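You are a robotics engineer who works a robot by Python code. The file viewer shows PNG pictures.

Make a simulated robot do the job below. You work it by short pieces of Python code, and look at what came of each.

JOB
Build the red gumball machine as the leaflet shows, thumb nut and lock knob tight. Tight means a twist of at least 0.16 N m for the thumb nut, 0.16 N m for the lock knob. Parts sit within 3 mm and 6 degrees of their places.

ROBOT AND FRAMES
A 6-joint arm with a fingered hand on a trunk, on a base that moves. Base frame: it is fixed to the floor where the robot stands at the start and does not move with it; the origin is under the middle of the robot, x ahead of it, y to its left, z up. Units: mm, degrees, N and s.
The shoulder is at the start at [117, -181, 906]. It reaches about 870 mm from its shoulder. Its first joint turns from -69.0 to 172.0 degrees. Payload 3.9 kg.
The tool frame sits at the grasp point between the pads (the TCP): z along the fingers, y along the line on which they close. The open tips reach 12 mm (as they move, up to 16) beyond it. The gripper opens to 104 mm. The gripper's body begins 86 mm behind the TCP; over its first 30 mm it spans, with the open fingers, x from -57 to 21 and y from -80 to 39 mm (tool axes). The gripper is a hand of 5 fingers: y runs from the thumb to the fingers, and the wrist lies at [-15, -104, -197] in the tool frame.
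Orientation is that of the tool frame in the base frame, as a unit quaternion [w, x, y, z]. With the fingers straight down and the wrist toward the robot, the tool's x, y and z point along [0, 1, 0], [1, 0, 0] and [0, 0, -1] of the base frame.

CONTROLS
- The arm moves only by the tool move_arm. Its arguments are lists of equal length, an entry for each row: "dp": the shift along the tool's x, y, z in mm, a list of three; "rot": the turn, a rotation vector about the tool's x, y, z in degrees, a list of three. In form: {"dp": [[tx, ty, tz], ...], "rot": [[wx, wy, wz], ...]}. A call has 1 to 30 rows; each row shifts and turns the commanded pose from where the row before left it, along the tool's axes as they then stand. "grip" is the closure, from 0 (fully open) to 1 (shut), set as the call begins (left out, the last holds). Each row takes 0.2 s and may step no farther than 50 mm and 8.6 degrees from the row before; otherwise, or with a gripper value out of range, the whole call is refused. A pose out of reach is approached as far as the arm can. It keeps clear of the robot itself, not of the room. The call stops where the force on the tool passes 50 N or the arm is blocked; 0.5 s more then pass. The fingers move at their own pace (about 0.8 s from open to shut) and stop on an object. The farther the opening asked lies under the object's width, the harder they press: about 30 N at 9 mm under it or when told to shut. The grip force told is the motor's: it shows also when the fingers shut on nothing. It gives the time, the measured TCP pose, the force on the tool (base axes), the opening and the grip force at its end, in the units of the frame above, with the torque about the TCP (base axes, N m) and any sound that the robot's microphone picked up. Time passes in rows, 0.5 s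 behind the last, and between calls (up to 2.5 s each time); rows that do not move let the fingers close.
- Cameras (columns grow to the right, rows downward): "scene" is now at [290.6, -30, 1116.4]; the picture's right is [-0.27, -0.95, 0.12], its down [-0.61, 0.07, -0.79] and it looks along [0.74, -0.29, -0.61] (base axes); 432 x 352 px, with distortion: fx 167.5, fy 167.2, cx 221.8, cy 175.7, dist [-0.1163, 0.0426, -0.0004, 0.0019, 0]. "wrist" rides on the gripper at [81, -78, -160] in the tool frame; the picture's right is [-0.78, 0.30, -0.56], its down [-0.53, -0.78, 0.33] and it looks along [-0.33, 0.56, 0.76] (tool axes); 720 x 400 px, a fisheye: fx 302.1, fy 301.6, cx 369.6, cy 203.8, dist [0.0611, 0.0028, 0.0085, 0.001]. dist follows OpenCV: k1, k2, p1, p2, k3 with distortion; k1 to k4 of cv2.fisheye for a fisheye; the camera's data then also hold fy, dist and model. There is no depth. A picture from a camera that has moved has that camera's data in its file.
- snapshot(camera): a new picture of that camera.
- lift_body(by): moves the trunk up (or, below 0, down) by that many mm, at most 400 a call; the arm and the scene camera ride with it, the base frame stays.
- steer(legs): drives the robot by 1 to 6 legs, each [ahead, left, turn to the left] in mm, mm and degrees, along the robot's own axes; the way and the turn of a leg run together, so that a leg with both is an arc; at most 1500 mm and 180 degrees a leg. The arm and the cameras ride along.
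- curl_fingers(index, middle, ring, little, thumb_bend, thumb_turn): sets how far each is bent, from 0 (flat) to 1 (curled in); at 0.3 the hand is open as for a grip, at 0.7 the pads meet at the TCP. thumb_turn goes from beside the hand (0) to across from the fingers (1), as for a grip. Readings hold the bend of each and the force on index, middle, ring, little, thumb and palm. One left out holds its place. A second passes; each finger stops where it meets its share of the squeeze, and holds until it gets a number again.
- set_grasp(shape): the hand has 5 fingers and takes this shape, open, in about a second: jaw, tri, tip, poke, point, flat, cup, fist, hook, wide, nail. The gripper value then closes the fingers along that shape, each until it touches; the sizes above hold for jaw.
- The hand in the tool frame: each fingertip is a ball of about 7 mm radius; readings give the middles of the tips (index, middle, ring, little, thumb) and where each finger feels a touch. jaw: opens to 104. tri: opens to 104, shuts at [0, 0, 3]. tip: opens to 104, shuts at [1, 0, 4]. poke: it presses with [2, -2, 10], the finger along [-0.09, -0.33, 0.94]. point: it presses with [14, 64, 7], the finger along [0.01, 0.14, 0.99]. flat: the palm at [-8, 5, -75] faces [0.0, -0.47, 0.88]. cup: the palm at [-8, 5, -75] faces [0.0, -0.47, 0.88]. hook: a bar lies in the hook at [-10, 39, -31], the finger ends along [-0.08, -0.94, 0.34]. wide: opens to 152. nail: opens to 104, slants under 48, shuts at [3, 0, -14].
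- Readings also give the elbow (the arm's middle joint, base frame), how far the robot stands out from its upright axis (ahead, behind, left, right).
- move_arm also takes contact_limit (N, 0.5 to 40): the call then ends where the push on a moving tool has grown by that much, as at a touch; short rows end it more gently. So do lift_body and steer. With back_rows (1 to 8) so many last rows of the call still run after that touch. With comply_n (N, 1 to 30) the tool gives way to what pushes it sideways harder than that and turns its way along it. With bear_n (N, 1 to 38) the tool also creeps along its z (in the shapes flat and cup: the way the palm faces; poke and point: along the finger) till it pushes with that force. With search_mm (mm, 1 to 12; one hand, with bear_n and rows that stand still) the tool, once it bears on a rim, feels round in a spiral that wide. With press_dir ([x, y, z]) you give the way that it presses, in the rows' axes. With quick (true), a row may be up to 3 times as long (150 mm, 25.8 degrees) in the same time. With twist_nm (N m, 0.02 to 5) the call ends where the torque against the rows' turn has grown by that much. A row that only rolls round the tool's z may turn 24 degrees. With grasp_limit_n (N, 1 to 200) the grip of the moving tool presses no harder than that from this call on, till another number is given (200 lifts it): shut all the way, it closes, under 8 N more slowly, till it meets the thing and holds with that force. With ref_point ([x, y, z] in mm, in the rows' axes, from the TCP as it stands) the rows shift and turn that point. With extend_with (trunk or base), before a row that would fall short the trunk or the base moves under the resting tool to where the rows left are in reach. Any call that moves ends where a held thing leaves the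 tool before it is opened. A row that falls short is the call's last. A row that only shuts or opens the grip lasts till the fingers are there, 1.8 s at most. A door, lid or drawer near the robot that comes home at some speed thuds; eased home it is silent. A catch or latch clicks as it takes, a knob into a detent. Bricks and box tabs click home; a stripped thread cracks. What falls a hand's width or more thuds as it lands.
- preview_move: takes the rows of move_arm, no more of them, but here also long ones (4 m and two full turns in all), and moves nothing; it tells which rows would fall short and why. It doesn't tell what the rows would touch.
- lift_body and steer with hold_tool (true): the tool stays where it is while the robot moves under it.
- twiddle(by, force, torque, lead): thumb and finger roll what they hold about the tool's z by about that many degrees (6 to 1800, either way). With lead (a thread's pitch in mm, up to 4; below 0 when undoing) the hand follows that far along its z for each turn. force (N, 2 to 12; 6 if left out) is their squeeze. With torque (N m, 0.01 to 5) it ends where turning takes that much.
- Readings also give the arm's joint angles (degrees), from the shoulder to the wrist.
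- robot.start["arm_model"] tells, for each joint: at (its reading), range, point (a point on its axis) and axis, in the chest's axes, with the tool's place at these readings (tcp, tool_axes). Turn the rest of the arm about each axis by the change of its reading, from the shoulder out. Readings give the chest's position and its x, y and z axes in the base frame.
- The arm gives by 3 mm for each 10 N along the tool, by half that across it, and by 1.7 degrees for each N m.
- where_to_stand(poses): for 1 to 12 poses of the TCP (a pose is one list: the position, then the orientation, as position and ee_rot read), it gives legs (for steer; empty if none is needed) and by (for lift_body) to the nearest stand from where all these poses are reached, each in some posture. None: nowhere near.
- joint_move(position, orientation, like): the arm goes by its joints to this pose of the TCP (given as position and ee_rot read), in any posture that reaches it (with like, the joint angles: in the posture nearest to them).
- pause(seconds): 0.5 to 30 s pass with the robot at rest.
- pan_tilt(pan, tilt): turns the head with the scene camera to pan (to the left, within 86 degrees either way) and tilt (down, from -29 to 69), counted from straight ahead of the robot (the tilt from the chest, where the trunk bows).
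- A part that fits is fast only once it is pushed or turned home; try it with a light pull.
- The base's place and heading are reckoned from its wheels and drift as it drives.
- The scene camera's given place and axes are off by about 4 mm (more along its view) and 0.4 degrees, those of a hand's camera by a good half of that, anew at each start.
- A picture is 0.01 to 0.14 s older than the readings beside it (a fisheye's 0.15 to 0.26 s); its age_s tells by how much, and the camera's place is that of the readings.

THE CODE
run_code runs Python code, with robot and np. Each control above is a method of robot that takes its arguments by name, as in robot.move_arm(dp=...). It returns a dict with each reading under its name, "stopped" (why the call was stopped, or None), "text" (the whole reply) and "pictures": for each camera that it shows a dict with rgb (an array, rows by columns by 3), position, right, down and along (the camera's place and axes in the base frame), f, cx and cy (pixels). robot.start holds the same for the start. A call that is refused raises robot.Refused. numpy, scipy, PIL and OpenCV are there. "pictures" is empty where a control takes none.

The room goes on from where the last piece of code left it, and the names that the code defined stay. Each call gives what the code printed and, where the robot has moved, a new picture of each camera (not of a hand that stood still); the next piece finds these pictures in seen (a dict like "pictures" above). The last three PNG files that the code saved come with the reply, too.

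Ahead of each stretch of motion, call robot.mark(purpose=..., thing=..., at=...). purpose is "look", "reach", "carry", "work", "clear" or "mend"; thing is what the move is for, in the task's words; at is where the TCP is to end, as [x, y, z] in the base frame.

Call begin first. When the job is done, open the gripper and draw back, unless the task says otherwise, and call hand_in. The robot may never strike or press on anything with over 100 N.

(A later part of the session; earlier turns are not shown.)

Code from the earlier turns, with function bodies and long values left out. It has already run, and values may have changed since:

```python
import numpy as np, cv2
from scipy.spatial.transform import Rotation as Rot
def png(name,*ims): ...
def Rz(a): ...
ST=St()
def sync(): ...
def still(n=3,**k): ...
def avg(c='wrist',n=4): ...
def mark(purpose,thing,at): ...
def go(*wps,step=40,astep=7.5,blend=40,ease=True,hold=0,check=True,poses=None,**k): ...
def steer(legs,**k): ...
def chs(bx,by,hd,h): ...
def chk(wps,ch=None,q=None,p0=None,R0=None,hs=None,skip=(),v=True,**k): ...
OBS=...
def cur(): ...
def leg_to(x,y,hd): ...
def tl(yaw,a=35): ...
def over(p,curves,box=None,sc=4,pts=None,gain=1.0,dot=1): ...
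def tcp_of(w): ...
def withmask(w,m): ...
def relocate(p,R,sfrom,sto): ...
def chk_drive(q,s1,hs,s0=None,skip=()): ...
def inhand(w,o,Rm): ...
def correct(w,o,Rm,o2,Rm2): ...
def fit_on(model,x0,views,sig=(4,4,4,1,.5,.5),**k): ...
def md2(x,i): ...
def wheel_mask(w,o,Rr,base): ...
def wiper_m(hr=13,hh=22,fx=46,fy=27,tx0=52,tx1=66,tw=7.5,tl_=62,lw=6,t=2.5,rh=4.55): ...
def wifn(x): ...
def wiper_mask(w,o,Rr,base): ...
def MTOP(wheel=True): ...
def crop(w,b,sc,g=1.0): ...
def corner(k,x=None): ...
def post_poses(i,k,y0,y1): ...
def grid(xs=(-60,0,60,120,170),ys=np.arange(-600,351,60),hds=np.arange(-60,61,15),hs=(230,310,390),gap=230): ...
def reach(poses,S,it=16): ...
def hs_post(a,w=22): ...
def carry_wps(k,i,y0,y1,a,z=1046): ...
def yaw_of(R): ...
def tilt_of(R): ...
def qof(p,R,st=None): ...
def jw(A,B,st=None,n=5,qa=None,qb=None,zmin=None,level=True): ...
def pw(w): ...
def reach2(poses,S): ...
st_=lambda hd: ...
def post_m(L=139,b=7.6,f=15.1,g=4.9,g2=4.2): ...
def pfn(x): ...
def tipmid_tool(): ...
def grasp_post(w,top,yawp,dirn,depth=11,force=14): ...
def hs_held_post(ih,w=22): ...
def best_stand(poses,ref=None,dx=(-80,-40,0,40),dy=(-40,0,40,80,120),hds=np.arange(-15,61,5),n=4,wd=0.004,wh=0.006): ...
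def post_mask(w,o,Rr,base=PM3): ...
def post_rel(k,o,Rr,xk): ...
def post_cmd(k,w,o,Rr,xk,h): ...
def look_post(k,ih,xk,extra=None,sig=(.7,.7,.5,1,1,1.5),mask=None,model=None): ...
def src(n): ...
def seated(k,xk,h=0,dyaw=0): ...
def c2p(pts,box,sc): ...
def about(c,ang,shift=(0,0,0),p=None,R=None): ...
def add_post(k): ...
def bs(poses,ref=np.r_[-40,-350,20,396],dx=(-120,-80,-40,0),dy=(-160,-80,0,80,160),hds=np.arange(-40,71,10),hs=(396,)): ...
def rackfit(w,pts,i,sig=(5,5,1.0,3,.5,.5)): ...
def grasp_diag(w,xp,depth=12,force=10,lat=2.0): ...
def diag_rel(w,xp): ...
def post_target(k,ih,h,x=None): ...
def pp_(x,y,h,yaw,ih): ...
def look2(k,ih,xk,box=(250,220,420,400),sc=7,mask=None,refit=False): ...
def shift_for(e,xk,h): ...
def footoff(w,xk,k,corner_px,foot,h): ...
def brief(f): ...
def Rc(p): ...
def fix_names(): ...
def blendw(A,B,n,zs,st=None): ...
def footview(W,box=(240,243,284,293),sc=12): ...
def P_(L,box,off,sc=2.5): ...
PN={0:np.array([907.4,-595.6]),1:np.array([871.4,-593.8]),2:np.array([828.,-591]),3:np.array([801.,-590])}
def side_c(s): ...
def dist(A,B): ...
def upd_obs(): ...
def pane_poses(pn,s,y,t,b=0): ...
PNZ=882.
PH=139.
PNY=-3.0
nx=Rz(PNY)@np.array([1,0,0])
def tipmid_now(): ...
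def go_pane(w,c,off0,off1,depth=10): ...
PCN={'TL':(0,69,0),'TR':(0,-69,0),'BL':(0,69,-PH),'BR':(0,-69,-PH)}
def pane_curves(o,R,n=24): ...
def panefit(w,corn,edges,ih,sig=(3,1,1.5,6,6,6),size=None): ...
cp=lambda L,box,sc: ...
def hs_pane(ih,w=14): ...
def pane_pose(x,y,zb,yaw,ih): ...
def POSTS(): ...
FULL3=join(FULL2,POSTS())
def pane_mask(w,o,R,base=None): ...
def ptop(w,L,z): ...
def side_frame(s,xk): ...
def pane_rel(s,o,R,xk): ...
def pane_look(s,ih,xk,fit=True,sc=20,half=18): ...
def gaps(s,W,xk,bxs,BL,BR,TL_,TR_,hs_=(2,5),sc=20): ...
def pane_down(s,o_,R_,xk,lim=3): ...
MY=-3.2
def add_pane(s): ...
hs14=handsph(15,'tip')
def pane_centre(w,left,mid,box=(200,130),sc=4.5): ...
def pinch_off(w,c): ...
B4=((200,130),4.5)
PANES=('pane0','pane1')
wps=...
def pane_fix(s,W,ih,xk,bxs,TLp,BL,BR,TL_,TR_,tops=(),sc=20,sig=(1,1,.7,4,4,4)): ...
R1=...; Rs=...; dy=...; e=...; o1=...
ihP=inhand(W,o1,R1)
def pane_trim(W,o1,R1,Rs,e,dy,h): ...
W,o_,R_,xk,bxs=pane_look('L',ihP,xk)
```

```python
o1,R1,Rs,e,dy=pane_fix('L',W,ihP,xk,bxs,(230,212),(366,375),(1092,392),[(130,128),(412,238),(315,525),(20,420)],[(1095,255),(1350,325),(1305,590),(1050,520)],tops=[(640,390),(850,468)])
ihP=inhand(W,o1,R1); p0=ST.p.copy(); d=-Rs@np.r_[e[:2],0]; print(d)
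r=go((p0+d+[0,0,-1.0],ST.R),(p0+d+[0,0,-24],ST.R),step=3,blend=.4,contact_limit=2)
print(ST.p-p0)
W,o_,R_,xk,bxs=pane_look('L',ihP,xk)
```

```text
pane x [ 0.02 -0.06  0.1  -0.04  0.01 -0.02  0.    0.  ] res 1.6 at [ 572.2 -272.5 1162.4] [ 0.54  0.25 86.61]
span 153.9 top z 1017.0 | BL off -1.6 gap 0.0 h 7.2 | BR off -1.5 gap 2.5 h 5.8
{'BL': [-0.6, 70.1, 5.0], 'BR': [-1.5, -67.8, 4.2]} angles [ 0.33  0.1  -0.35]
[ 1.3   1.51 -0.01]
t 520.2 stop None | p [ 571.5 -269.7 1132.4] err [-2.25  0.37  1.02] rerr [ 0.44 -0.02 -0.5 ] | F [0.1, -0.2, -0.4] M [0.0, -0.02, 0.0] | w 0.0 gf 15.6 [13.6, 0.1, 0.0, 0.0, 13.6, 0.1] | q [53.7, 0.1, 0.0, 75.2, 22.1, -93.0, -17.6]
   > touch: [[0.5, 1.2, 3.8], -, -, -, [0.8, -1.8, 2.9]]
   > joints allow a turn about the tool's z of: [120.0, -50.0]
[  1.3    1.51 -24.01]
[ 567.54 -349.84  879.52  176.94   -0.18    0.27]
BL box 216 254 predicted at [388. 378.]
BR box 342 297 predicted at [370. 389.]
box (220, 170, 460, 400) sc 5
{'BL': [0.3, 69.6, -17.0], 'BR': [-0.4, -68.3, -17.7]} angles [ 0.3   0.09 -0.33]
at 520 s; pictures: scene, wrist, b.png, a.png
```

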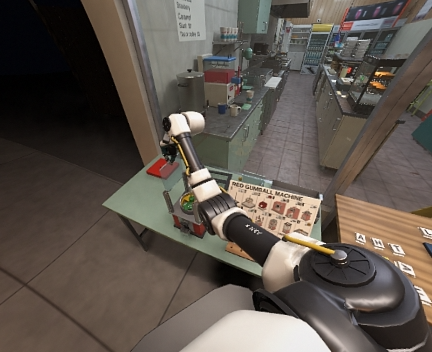

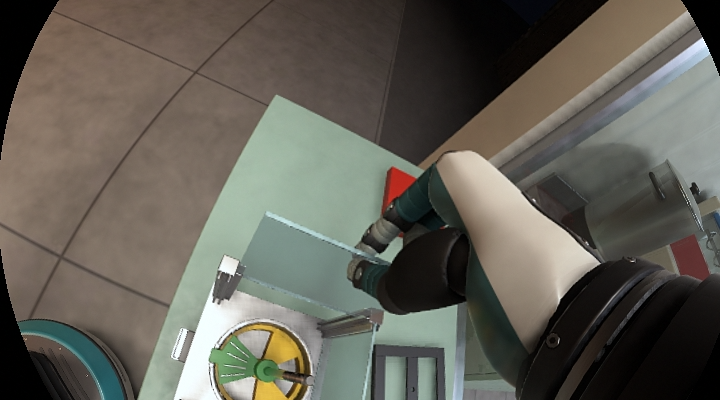

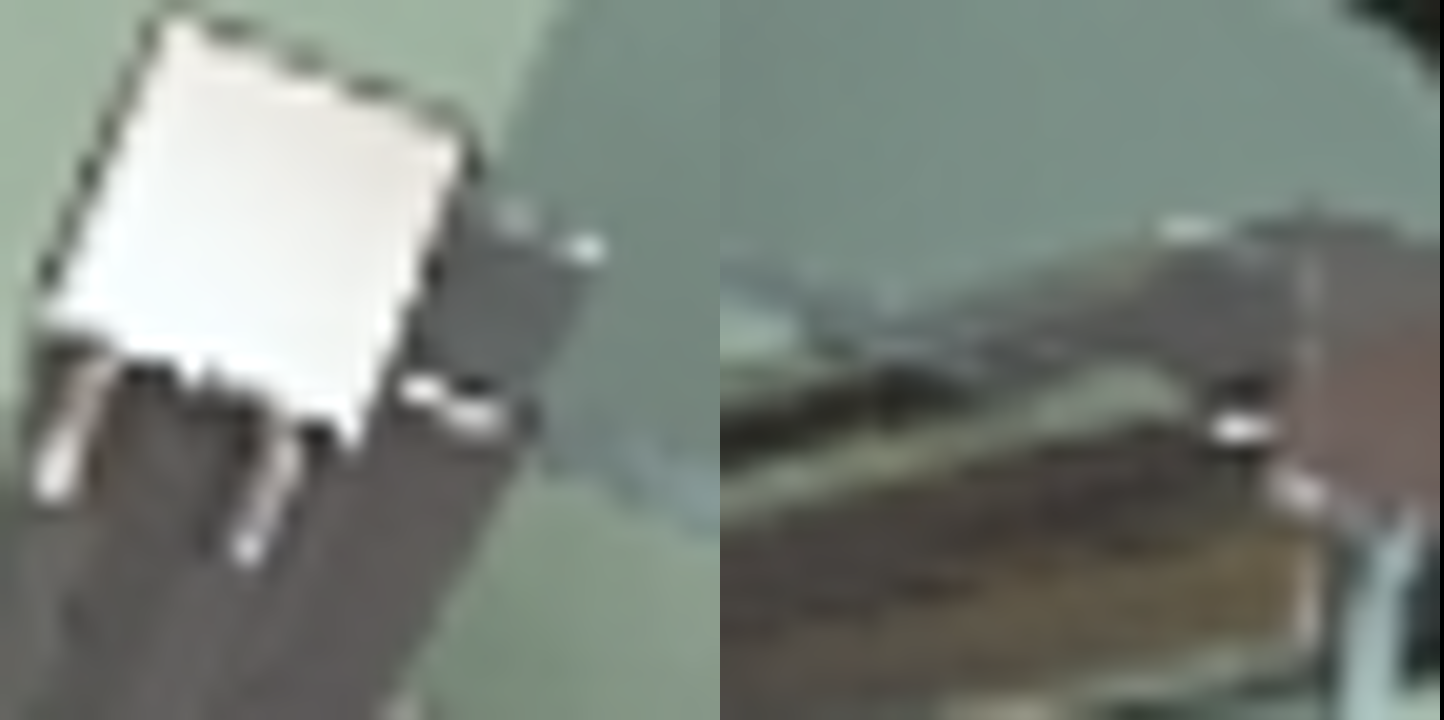

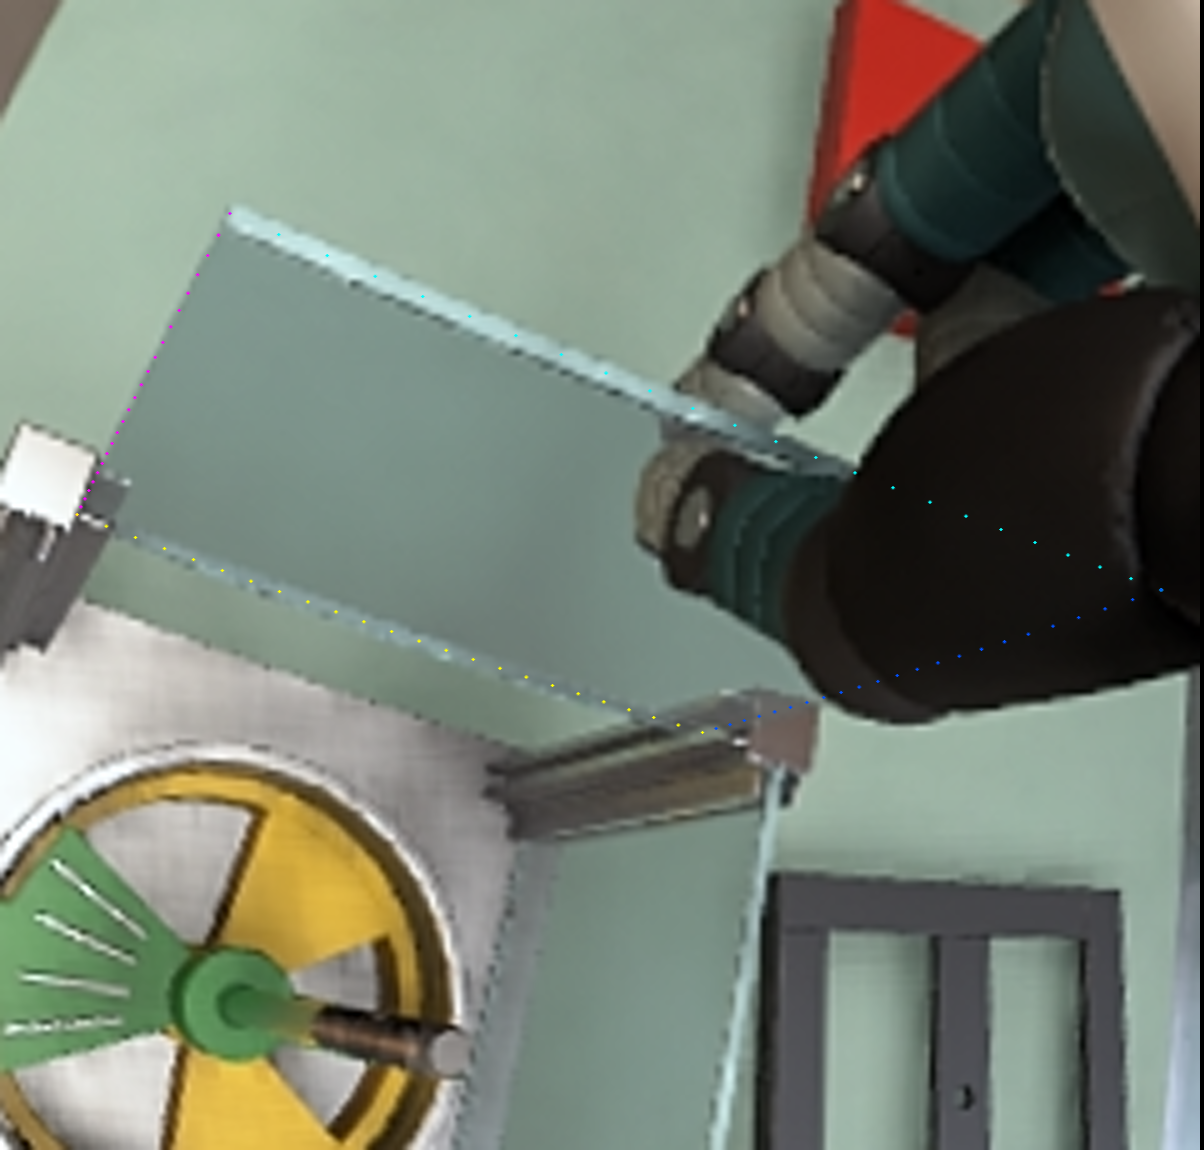

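```python
def pane_seat(s,o_,R_,xk,ih):
    r=pane_down(s,o_,R_,xk)
    W=avg('wrist',4); p,R=tcp_of(W); o_,R_=p+R@ih[0],R@ih[1]
    xk,CSk=fit_on(FULL3,xk,[withmask(W,pane_mask(W,o_,R_))],sig=(3,3,1.5,.7,.5,.5),v=False); print(xk); pane_rel(s,o_,R_,xk)
    png('a.png',over(W,pane_curves(o_,R_),(200,170,460,400),4.5)); return W,xk
W,xk=pane_seat('L',o_,R_,xk,ihP)
```

```text
top rel [  0.16  -0.08 261.93]
err 0.0 sv 89 margin 22 dq 4 q [ 45.   0.  67.  23. -78. -24.] {'rod': (12, 17), 'postC': (16, 31), 'glassK': (25, 31), 'postA': (58, 21)}
t 525.3 stop None | p [ 570.6 -272.3 1016.5] err [-2.52 -1.71  0.05] rerr [ 0.23  0.11 -0.37] | F [0.6, 0.1, -1.2] M [-0.01, 0.01, 0.03] | w 0.0 gf 14.6 [13.6, 0.0, 0.1, 0.0, 13.5, 0.1] | q [44.6, 0.1, 0.0, 69.7, 22.5, -79.5, -23.1]
   > touch: [[1.0, 1.6, 3.9], -, -, -, [1.1, -2.3, 2.5]]
   > joints allow a turn about the tool's z of: [110.0, -40.0]
[  -0.63   -0.52 -114.92]
t 526.9 stop stopped in row 5: the force on the tool changed by as much as was asked; the commanded pose now lies on the row's line, as far along as the tool got | p [ 570.5 -271.7 1013.4] err [-2.62 -1.11 10.95] rerr [ 0.32 -0.01 -0.61] | F [0.1, 0.8, -1.0] M [0.03, 0.03, -0.03] | w 0.0 gf 14.6 [13.7, 0.0, 0.0, 0.0, 13.7, 0.1] | q [44.5, 0.1, 0.0, 69.2, 22.5, -78.9, -23.3]
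   > touch: [[0.7, 1.6, 4.6], -, -, -, [-0.1, -1.9, 2.4]]
   > joints allow a turn about the tool's z of: [110.0, -40.0]
   > stopped in row 5: the force on the tool changed by as much as was asked; the commanded pose now lies on the row's line, as far along as the tool got
[  -3.25   -1.63 -117.98]
[ 568.79 -348.68  881.42  176.61   -0.33   -0.25]
{'BL': [-0.1, 70.8, -138.1], 'BR': [-0.2, -67.2, -139.8]} angles [ 0.71 -0.12 -0.06]
box (200, 170, 460, 400) sc 4.5
at 527 s; pictures: scene, wrist, a.png
```

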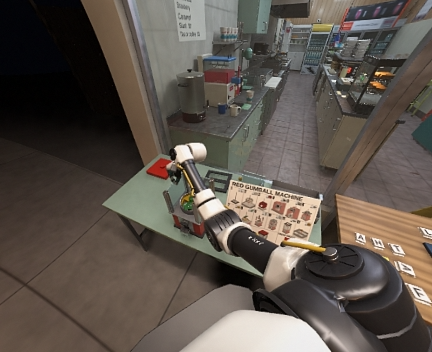

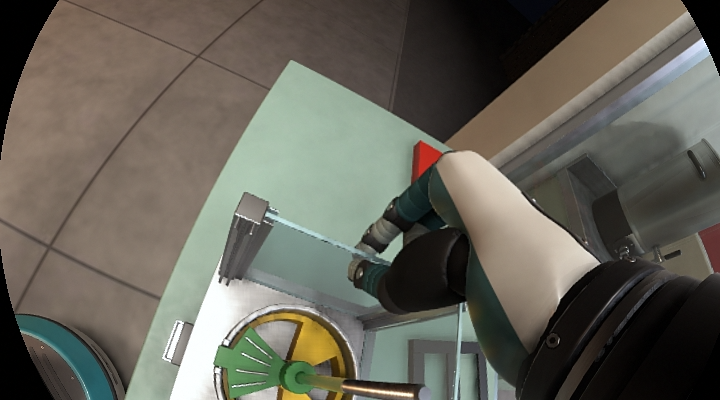

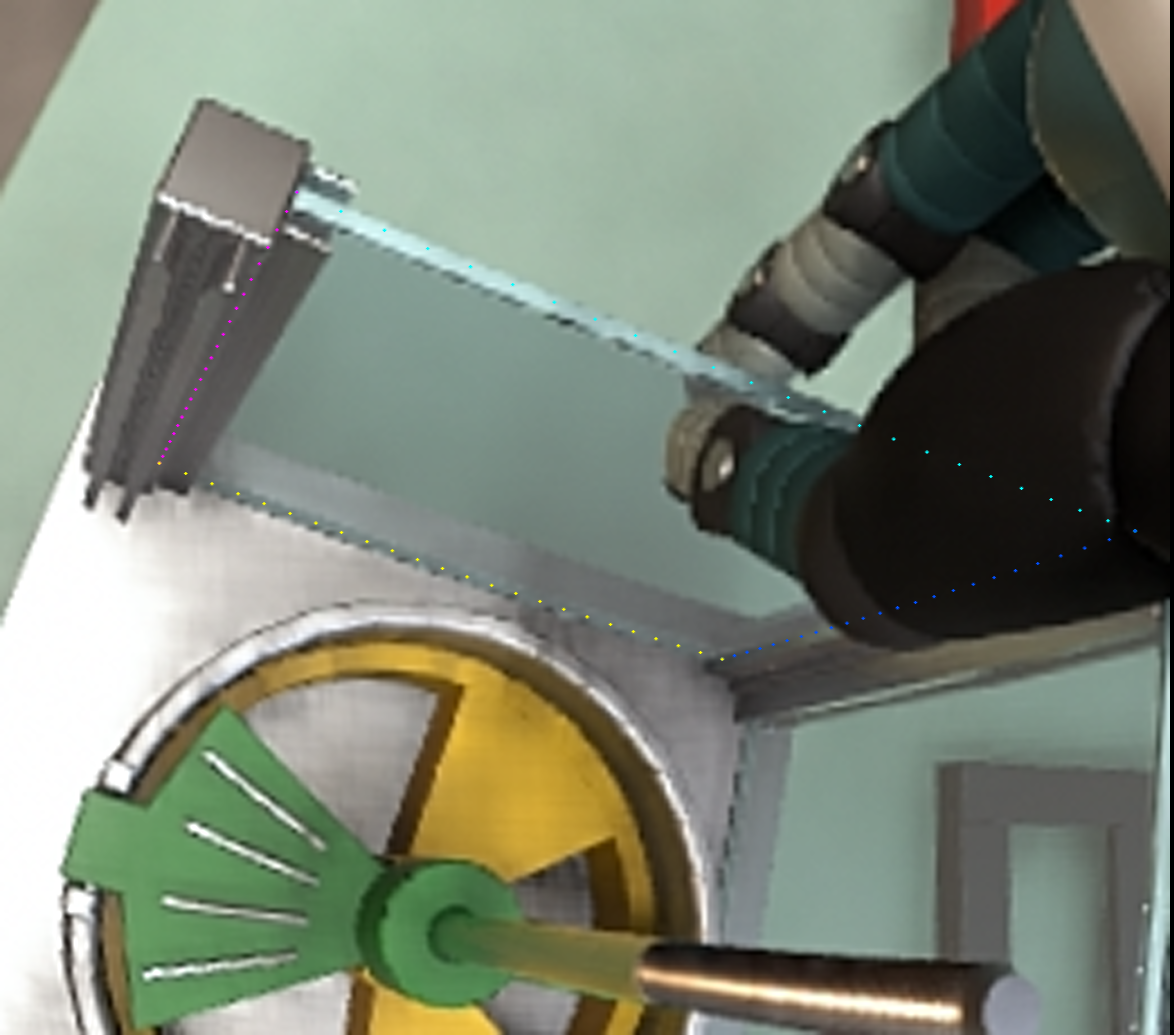

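```python
mark('clear','glass pane',ST.p+[0,0,40])
r=still(1,grip=1-15/104); add_pane('L')
poses=pane_poses(1,'R',80,8)+pane_poses(0,'F',0,8)[:2]
sQ=best_stand(poses,ref=[100,-680,58,394],dx=(-15,0,15,30),dy=(-40,-20,0,20,40),hds=np.arange(50,68,2),n=3,wd=0.001,wh=0.001)
w1=[(ST.p+[0,2,20],ST.R),(ST.p+[10,15,60],ST.R)]
r1=chk(w1,hs=hs14,skip=('glassL',))
chk_drive(r1['q'],sQ,hs14)
p2,R2=relocate(*w1[-1],cur(),sQ); print(p2,yaw_of(R2))
Rg=tl(PNY-4,8)
w2=[(np.array([690,-270,1085.]),tl(55,7)),(np.array([790,-430,1070.]),tl(20,8)),(np.r_[PN[1],1000],Rg),(np.r_[PN[1],PNZ+40],Rg)]
r2=chk(w2,ch=chs(*sQ),q=r1['q'],p0=p2,R0=R2,hs=hs14)
```

```text
t 528.2 stop None | p [ 570.1 -271.5 1013.4] err [-0.4  0.2  0. ] rerr [0.05 0.21 0.58] | F [-0.8, -1.3, 0.1] M [0.02, 0.01, -0.01] | w 15.9 gf 0.0 [0.0, 0.1, 0.0, 0.0, 0.0, 0.0] | q [44.7, 0.1, 0.0, 69.0, 22.8, -79.0, -23.8]
   > mean force: [-0.01, -0.08, -0.06]
   > joints allow a turn about the tool's z of: [110.0, -40.0]
[ 100. -660.   58.  394.] 1.32 [0.  0.4 0.  1.3 0.1 0.1] [ 15.  40.  62.  14. -53.  56.]
[ 100. -680.   60.  394.] 1.33 [0.  0.5 0.  1.3 0.1 0.2] [ 15.  40.  62.  13. -54.  58.]
[ 100. -700.   62.  394.] 1.43 [0.  0.5 0.  1.4 0.2 0.2] [ 15.  41.  62.  13. -54.  60.]
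err 0.0 sv 87 margin 23 dq 4 q [ 52.  -0.  67.  22. -84. -21.] {'rod': (13, 17), 'postC': (23, 31), 'glassK': (31, 31), 'postA': (54, 21)}
drive {'glassL': (43, 37), 'rod': (46, 35), 'postC': (67, 27), 'glassK': (74, 27)} basepen 0
[ 583.99 -170.8  1073.4 ] 85.75074561197886
err 0.0 sv 66 margin 23 dq 7 q [ 14.  43.  70.  14. -62.  61.] {'pane1': (33, 21), 'pane0': (35, 21), 'postC': (54, 37), 'leaflet': (55, 47)}
at 528 s; pictures: scene, wrist
```

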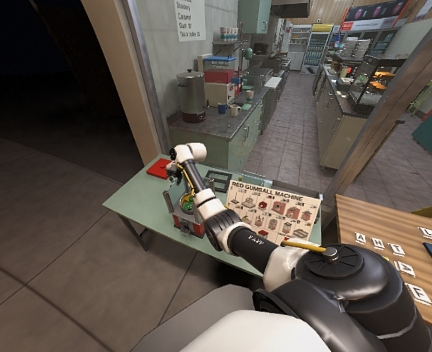

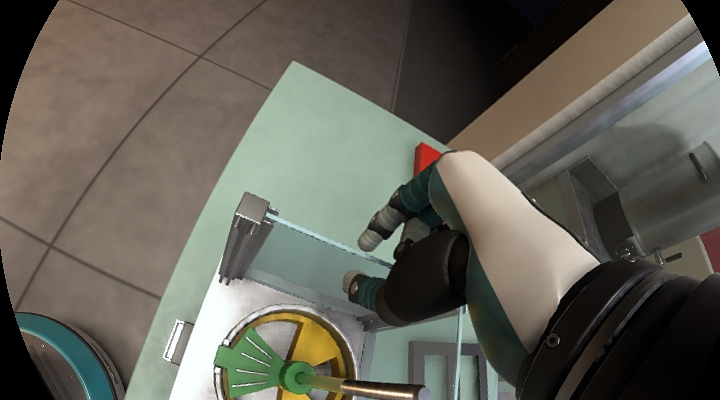

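```python
Rg=tl(PNY-4,8)
ih8=(np.array([2.6,.3,-8.0]),np.array(Rot.from_matrix(np.array([[0.11,0.98,0.16],[0.99,-0.12,0.04],[0.05,0.16,-0.99]])).as_matrix()))
cR=side_c('R')
for s in ([100,-660,58,394],[85,-660,56,394],[90,-620,53,394]):
    s=np.array(s,float); A=(np.r_[PN[1],920],Rg); q0=qof(*A,s)
    wps=[pane_pose(870,-590,905,MY+3,ih8),pane_pose(800,-500,1020,MY+25,ih8),pane_pose(680,-445,1042,MY+70,ih8),pane_pose(*cR,1034,MY+90,ih8)]
    print(s); r2=chk(wps,ch=chs(*s),q=q0,p0=A[0],R0=A[1],hs=hs_pane(ih8),skip=('pane1',))
    r3=chk([(wps[-1][0]-[0,0,155],wps[-1][1])],ch=chs(*s),q=r2['q'],p0=wps[-1][0],R0=wps[-1][1],hs=hs14)
    r3=chk([(np.r_[PN[0],876],Rg)],ch=chs(*s),q=qof(np.r_[PN[0],1000],Rg,s),p0=np.r_[PN[0],1000],R0=Rg,hs=hs14,skip=PANES)
```

```text
[ 100. -660.   58.  394.]
err 0.0 sv 40 margin 16 dq 6 q [ 23.  49. 128.  68. -93.  19.] {'postD': (13, 38), 'postB': (13, 74), 'glassK': (19, 38), 'prack': (19, 74)}
err 0.0 sv 41 margin 16 dq 5 q [  5.  37. 121.  51. -80.   3.] {'postD': (15, 31), 'glassK': (25, 31), 'rod': (33, 19), 'postB': (56, 21)}
err 0.0 sv 54 margin 43 dq 7 q [ 28.  38.  45.  10. -48.  52.] {'leaflet': (27, 46), 'prack': (99, 21), 'table': (127, 21), 'glass': (149, 19)}
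[  85. -660.   56.  394.]
err 0.0 sv 50 margin 17 dq 7 q [ 27.  42. 124.  65. -98.  14.] {'postB': (13, 74), 'postD': (13, 38), 'glassK': (19, 38), 'prack': (19, 74)}
err 0.0 sv 50 margin 17 dq 5 q [ 10.  33. 117.  51. -83.  -2.] {'postD': (15, 31), 'glassK': (25, 31), 'rod': (33, 19), 'postB': (56, 21)}
err 0.0 sv 29 margin 27 dq 10 q [ 40.  34.  29.   7. -42.  46.] {'leaflet': (36, 47), 'prack': (99, 21), 'table': (127, 21), 'glass': (149, 19)}
[  90. -620.   53.  394.]
err 0.0 sv 43 margin 16 dq 7 q [ 23.  49. 128.  71. -93.  15.] {'postD': (13, 38), 'postB': (13, 74), 'glassK': (19, 38), 'prack': (19, 74)}
err 0.0 sv 43 margin 16 dq 5 q [  6.  37. 121.  55. -81.  -1.] {'postD': (15, 31), 'glassK': (25, 31), 'rod': (33, 19), 'postB': (56, 21)}
err 0.0 sv 40 margin 34 dq 8 q [ 36.  35.  36.  10. -44.  44.] {'leaflet': (33, 47), 'prack': (99, 21), 'table': (127, 21), 'glass': (149, 19)}
at 528 s; pictures: none, as the robot has not moved
```

```python
sQ=np.array([97,-660,57.5,394.])
r=go(*w1,step=20,blend=10)
mark('reach','glass pane',np.r_[PN[1],PNZ-6])
r=steer([leg_to(*sQ[:3])]); sync(); print(cur())
r2=chk(w2,hs=hs14)
assert r2['cl']>20 and r2['err']<1
r=go(*w2,step=38)
W=avg('wrist',4); WP4=W
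png('a.png',over(W,pane_curves(np.r_[PN[1],PNZ],Rz(PNY)),(200,130,480,400),4.5))
```

```text
t 529.6 stop None | p [ 581.4 -257.2 1071.4] err [ 0.9 -0.5 -2. ] rerr [-0.07  0.22  0.58] | F [0.2, 0.2, -0.1] M [-0.02, 0.01, 0.0] | w 15.9 gf 0.1 [0.0, 0.0, 0.0, 0.0, 0.0, 0.1] | q [51.9, 0.0, 0.0, 66.7, 22.4, -83.6, -21.8]
   > joints allow a turn about the tool's z of: [100.0, -40.0]
t 531.1 stop None | p [ 586.7 -173.7 1070.7] err [0. 0. 0.] rerr [0. 0. 0.] | F [-0.6, 0.5, 0.1] M [0.02, 0.03, 0.0] | w 15.9 gf 0.0 [0.0, 0.1, 0.0, 0.1, 0.0, 0.0] | q [51.9, -0.1, 0.0, 66.7, 22.4, -83.6, -21.8]
   base [96.0, -658.5, 57.7] chest [84.5, -681.3, 1343.3] out [720.0, 313.0, 296.0, 285.0]
[  96.  -658.5   57.7  394. ]
err 0.0 sv 68 margin 23 dq 7 q [ 15.  42.  69.  14. -62.  60.] {'pane1': (33, 21), 'pane0': (35, 21), 'postC': (53, 37), 'leaflet': (55, 47)}
t 535.2 stop None | p [ 875.2 -599.3  922.9] err [ 0.12 -0.43  0.9 ] rerr [-0.04 -0.01  0.17] | F [-0.4, -0.6, 0.3] M [0.0, 0.01, 0.01] | w 15.9 gf 0.0 [0.0, 0.1, 0.0, 0.0, 0.0, 0.0] | q [15.3, 42.1, 0.0, 69.4, 13.5, -61.8, 60.5]
   > joints allow a turn about the tool's z of: [60.0, -80.0]
box (200, 130, 480, 400) sc 4.5
at 535 s; pictures: scene, wrist, a.png
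```

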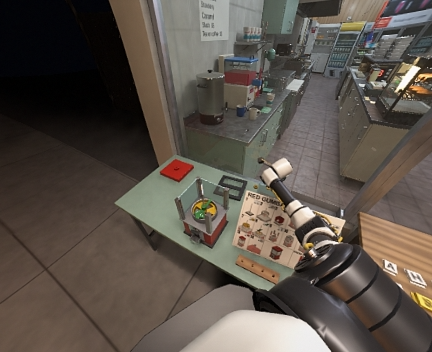

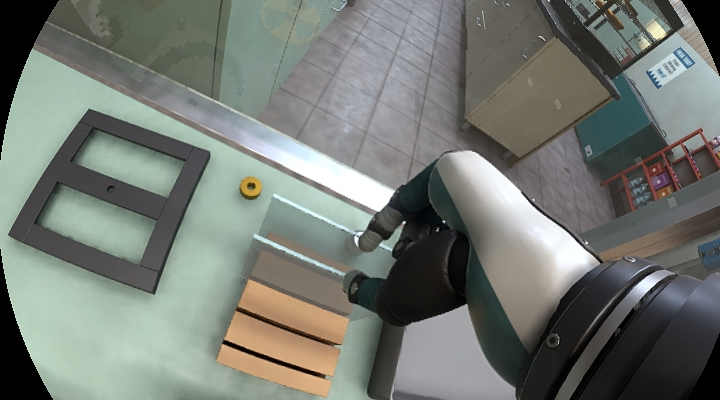

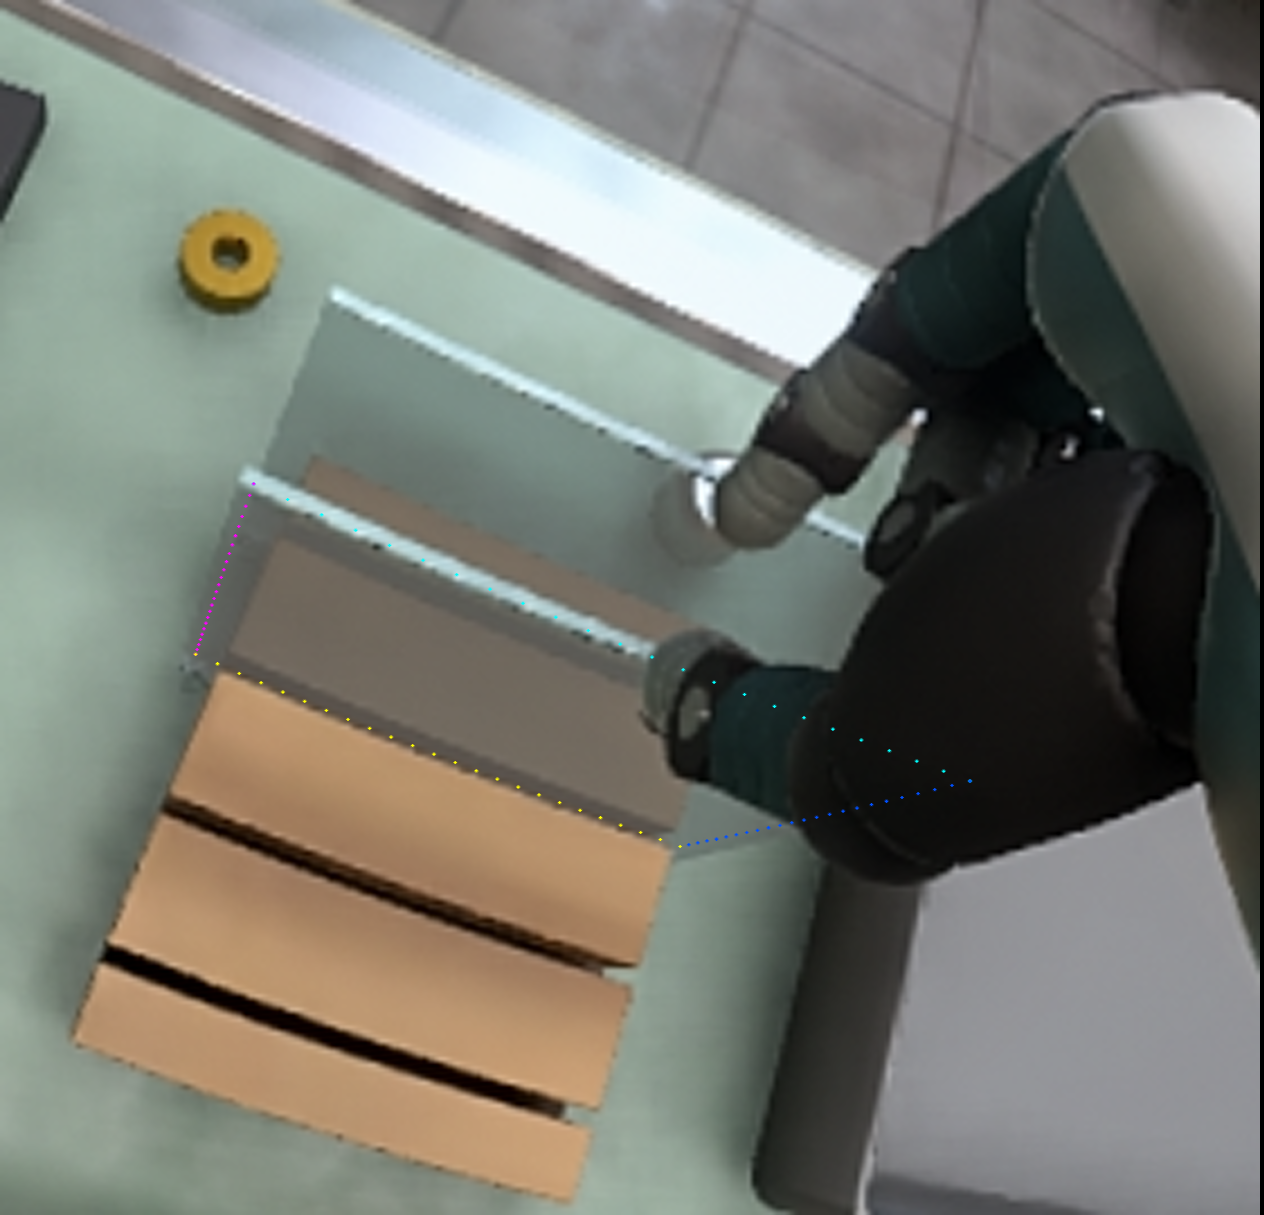

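```python
c1=pane_centre(W,(243,475),(645,652)); c0=pane_centre(W,(331,293),(860,543)); print(c1,c0)
W=go_pane(W,c1,-1.5,-3,depth=10)
png('a.png',over(W,pane_curves(np.r_[c1,PNZ],Rz(PNY)),(200,130,480,400),4.5))
```

```text
yaw -3.2
yaw -3.4
[ 875.51 -596.85] [ 911.73 -598.65]
move [  0.59   0.87 -38.23]
t 538.3 stop None | p [ 872.4 -597.9  875.3] err [-0.27 -0.06  1.53] rerr [ 0.2  -0.09  0.  ] | F [1.4, 0.6, -1.0] M [-0.01, 0.02, 0.04] | w 15.9 gf 0.0 [0.0, 0.0, 0.1, 0.0, 0.1, 0.0] | q [16.7, 37.8, 0.0, 61.1, 9.4, -54.5, 60.0]
   > joints allow a turn about the tool's z of: [50.0, -70.0]
box (200, 130, 480, 400) sc 4.5
at 538 s; pictures: scene, wrist, a.png
```

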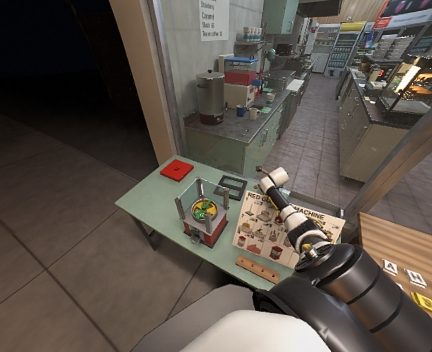

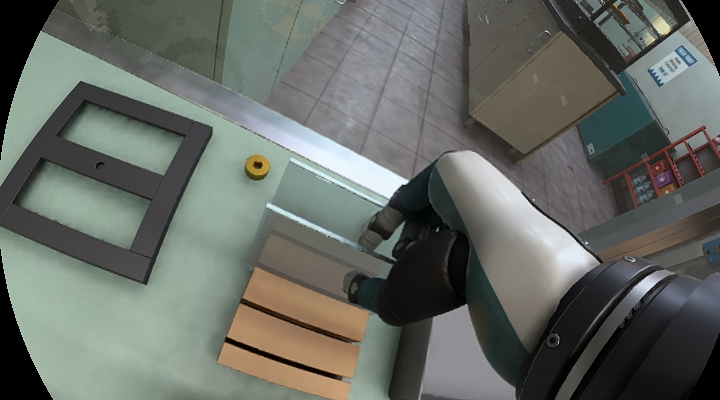

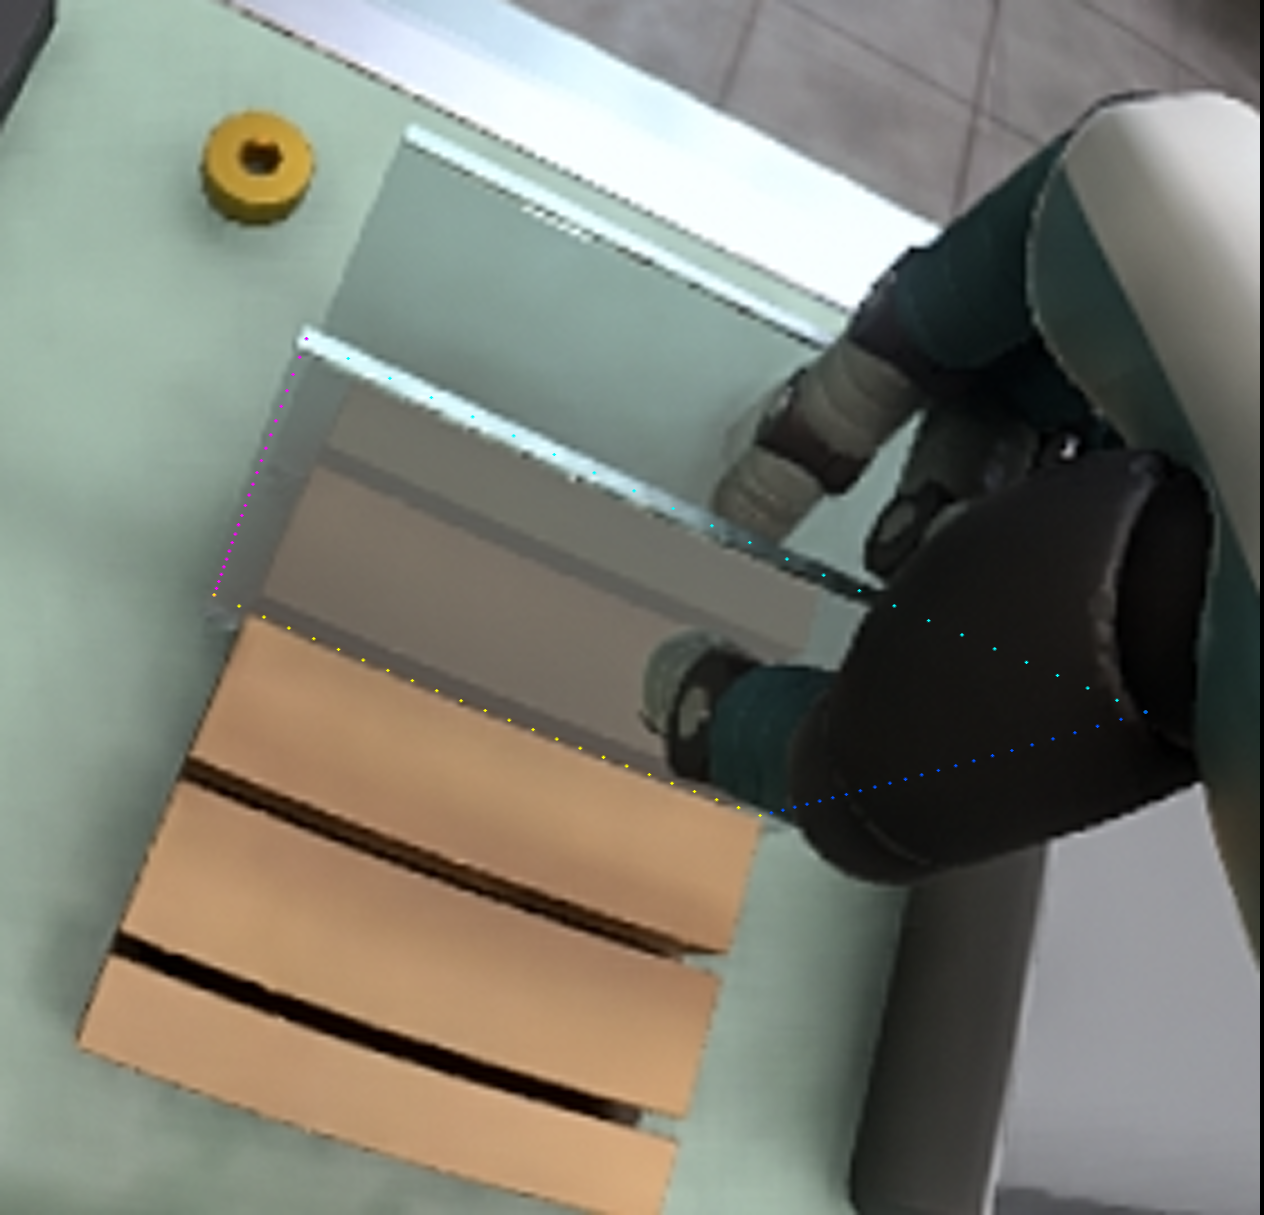

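```python
WP5=W
def pane_take(W,left,mid,s):
    c=pane_centre(W,left,mid); e=pinch_off(W,c)
    if abs(e[1])>1.5: go((ST.p-Rz(PNY)@[0,e[1],0],ST.R),step=2); W=avg('wrist',2)
    p,R=tcp_of(W); ih=(R.T@(np.r_[c,PNZ]+nx*e[0]-p),R.T@Rz(PNY))
    r=still(2,grip=1,grasp_limit_n=15)
    if r['finger_force']<7: r=still(3)
    assert r['finger_force']>7 and r['width']<6
    mark('carry','glass pane',np.r_[side_c(s),1012])
    r=go((ST.p+[0,0,45],ST.R),step=7,contact_limit=6,hold=2)
    W=avg('wrist',4); p,R=tcp_of(W)
    png('a.png',over(W,pane_curves(p+R@ih[0],R@ih[1]),(200,130,480,400),4.5)); return W,ih
W,ihN=pane_take(W,(300,336),(875,598),'R')
```

```text
yaw -3.0
pinch rel (normal,left,z) [ -3.98  -0.06 -10.9 ]
t 540.1 stop None | p [ 872.5 -597.8  874.9] err [-0.17  0.04  1.13] rerr [ 0.2  -0.09  0.  ] | F [0.3, -0.9, -0.2] M [-0.02, -0.03, -0.01] | w 0.0 gf 15.3 [13.4, 0.1, 0.0, 0.0, 13.3, 0.0] | q [16.7, 37.7, 0.0, 61.1, 9.3, -54.4, 60.0]
   > mean force: [-0.26, 0.0, 0.08]
   > touch: [[1.3, 0.2, 4.8], -, -, -, [0.4, -3.4, 3.2]]
   > joints allow a turn about the tool's z of: [50.0, -70.0]
t 542.6 stop None | p [ 871.4 -599.8  922.3] err [-1.27 -1.96  3.53] rerr [ 0.12 -0.01  0.01] | F [0.0, -0.6, -1.2] M [0.0, -0.01, 0.0] | w 0.0 gf 15.1 [13.4, 0.0, 0.0, 0.0, 13.4, 0.0] | q [14.4, 42.0, 0.0, 70.3, 13.2, -61.9, 61.2]
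   > mean force: [0.04, -0.21, -0.69]
   > touch: [[0.7, 0.0, 3.5], -, -, -, [0.8, -2.6, 3.0]]
   > joints allow a turn about the tool's z of: [60.0, -80.0]
box (200, 130, 480, 400) sc 4.5
at 543 s; pictures: scene, wrist, a.png
```

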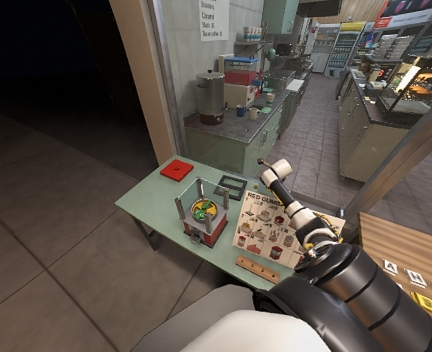

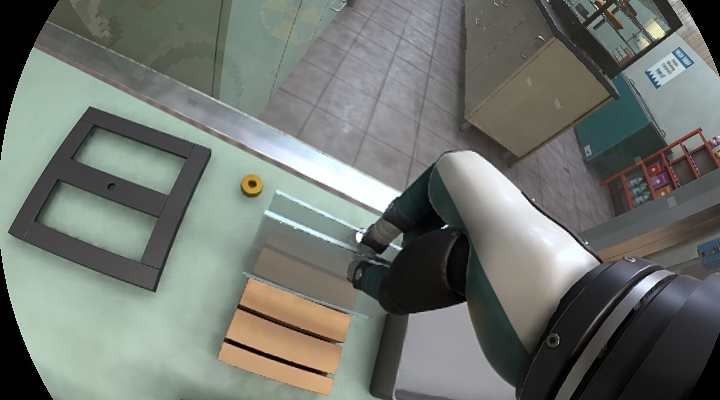

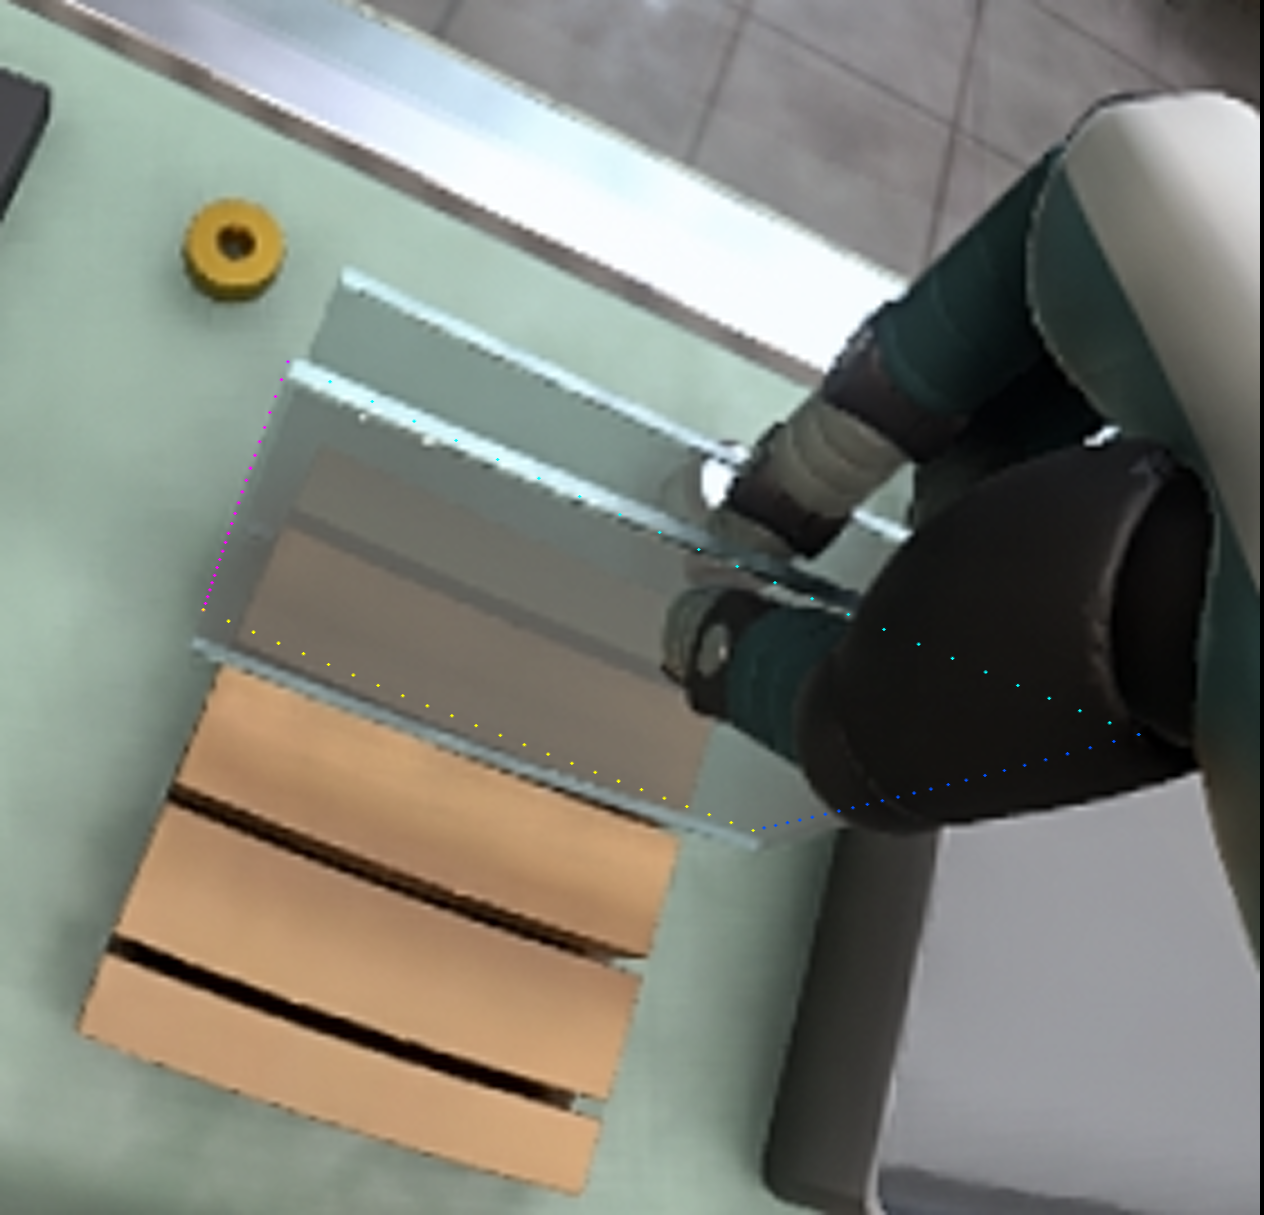

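```python
o1,R1=panefit(W,c2p({'TL':(289,368),'BL':(195,642),'BR':(760,848)},*B4),{('TL','TR'):cp([(580,492),(850,605)],*B4)},ihN,sig=(3,1.5,1.5,8,8,8))
ihP=inhand(W,o1,R1); print(ihP); hs=hs_pane(ihP); OBS.pop('pane1',None); PANES=('pane0',)
wps=[pane_pose(868,-590,905,MY+3,ihP),pane_pose(800,-500,1025,MY+25,ihP),pane_pose(680,-445,1042,MY+70,ihP),pane_pose(*cR,1034,MY+90,ihP)]; pw(wps)
r2=chk([(ST.p+[0,0,40],ST.R)]+wps,hs=hs)
assert r2['cl']>10 and r2['err']<1
r=go((ST.p+[0,0,40],ST.R),*wps,step=32,astep=6,hold=3)
W,o_,R_,xk,bxs=pane_look('R',ihP,xk)
```

```text
pane x [-0.63  0.04  1.42 -0.28  2.68  1.35  0.    0.  ] res 0.9 at [ 871.4 -600.2  929.4] [-0.48  2.81 -1.77]
(array([ 1.72, -0.42, -8.67]), array([[ 0.08,  0.98,  0.15],
       [ 0.99, -0.09,  0.05],
       [ 0.06,  0.15, -0.99]]))
[((868, -590, 1035), -5), ((800, -500, 1155), 16), ((680, -444, 1172), 61), ((563, -426, 1164), 81)]
err 0.0 sv 43 margin 16 dq 6 q [ 23.  47. 128.  67. -94.  16.] {'postD': (13, 38), 'postB': (13, 74), 'glassK': (19, 38), 'prack': (19, 74)}
t 547.5 stop None | p [ 560.9 -428.  1165.4] err [-2.24 -1.21  1.21] rerr [ 0.04 -0.3   0.12] | F [-0.8, -0.7, -0.6] M [-0.02, 0.04, 0.02] | w 0.0 gf 15.0 [13.8, 0.1, 0.0, 0.1, 13.6, 0.0] | q [23.2, 47.4, 0.0, 128.4, 67.0, -93.5, 16.8]
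   > mean force: [-0.26, -0.26, -1.19]
   > touch: [[0.6, 1.1, 4.2], -, -, -, [1.3, -2.5, 2.8]]
   > joints allow a turn about the tool's z of: [20.0, -60.0]
[ 566.73 -350.49  881.95  176.95   -0.19   -0.03]
BL box 225 254 predicted at [376. 376.]
BR box 350 300 predicted at [371. 371.]
box (220, 170, 460, 400) sc 5
{'BL': [-0.8, 70.1, 13.8], 'BR': [-1.2, -67.9, 14.0]} angles [-0.1  -0.26 -0.15]
at 548 s; pictures: scene, wrist, b.png, a.png
```

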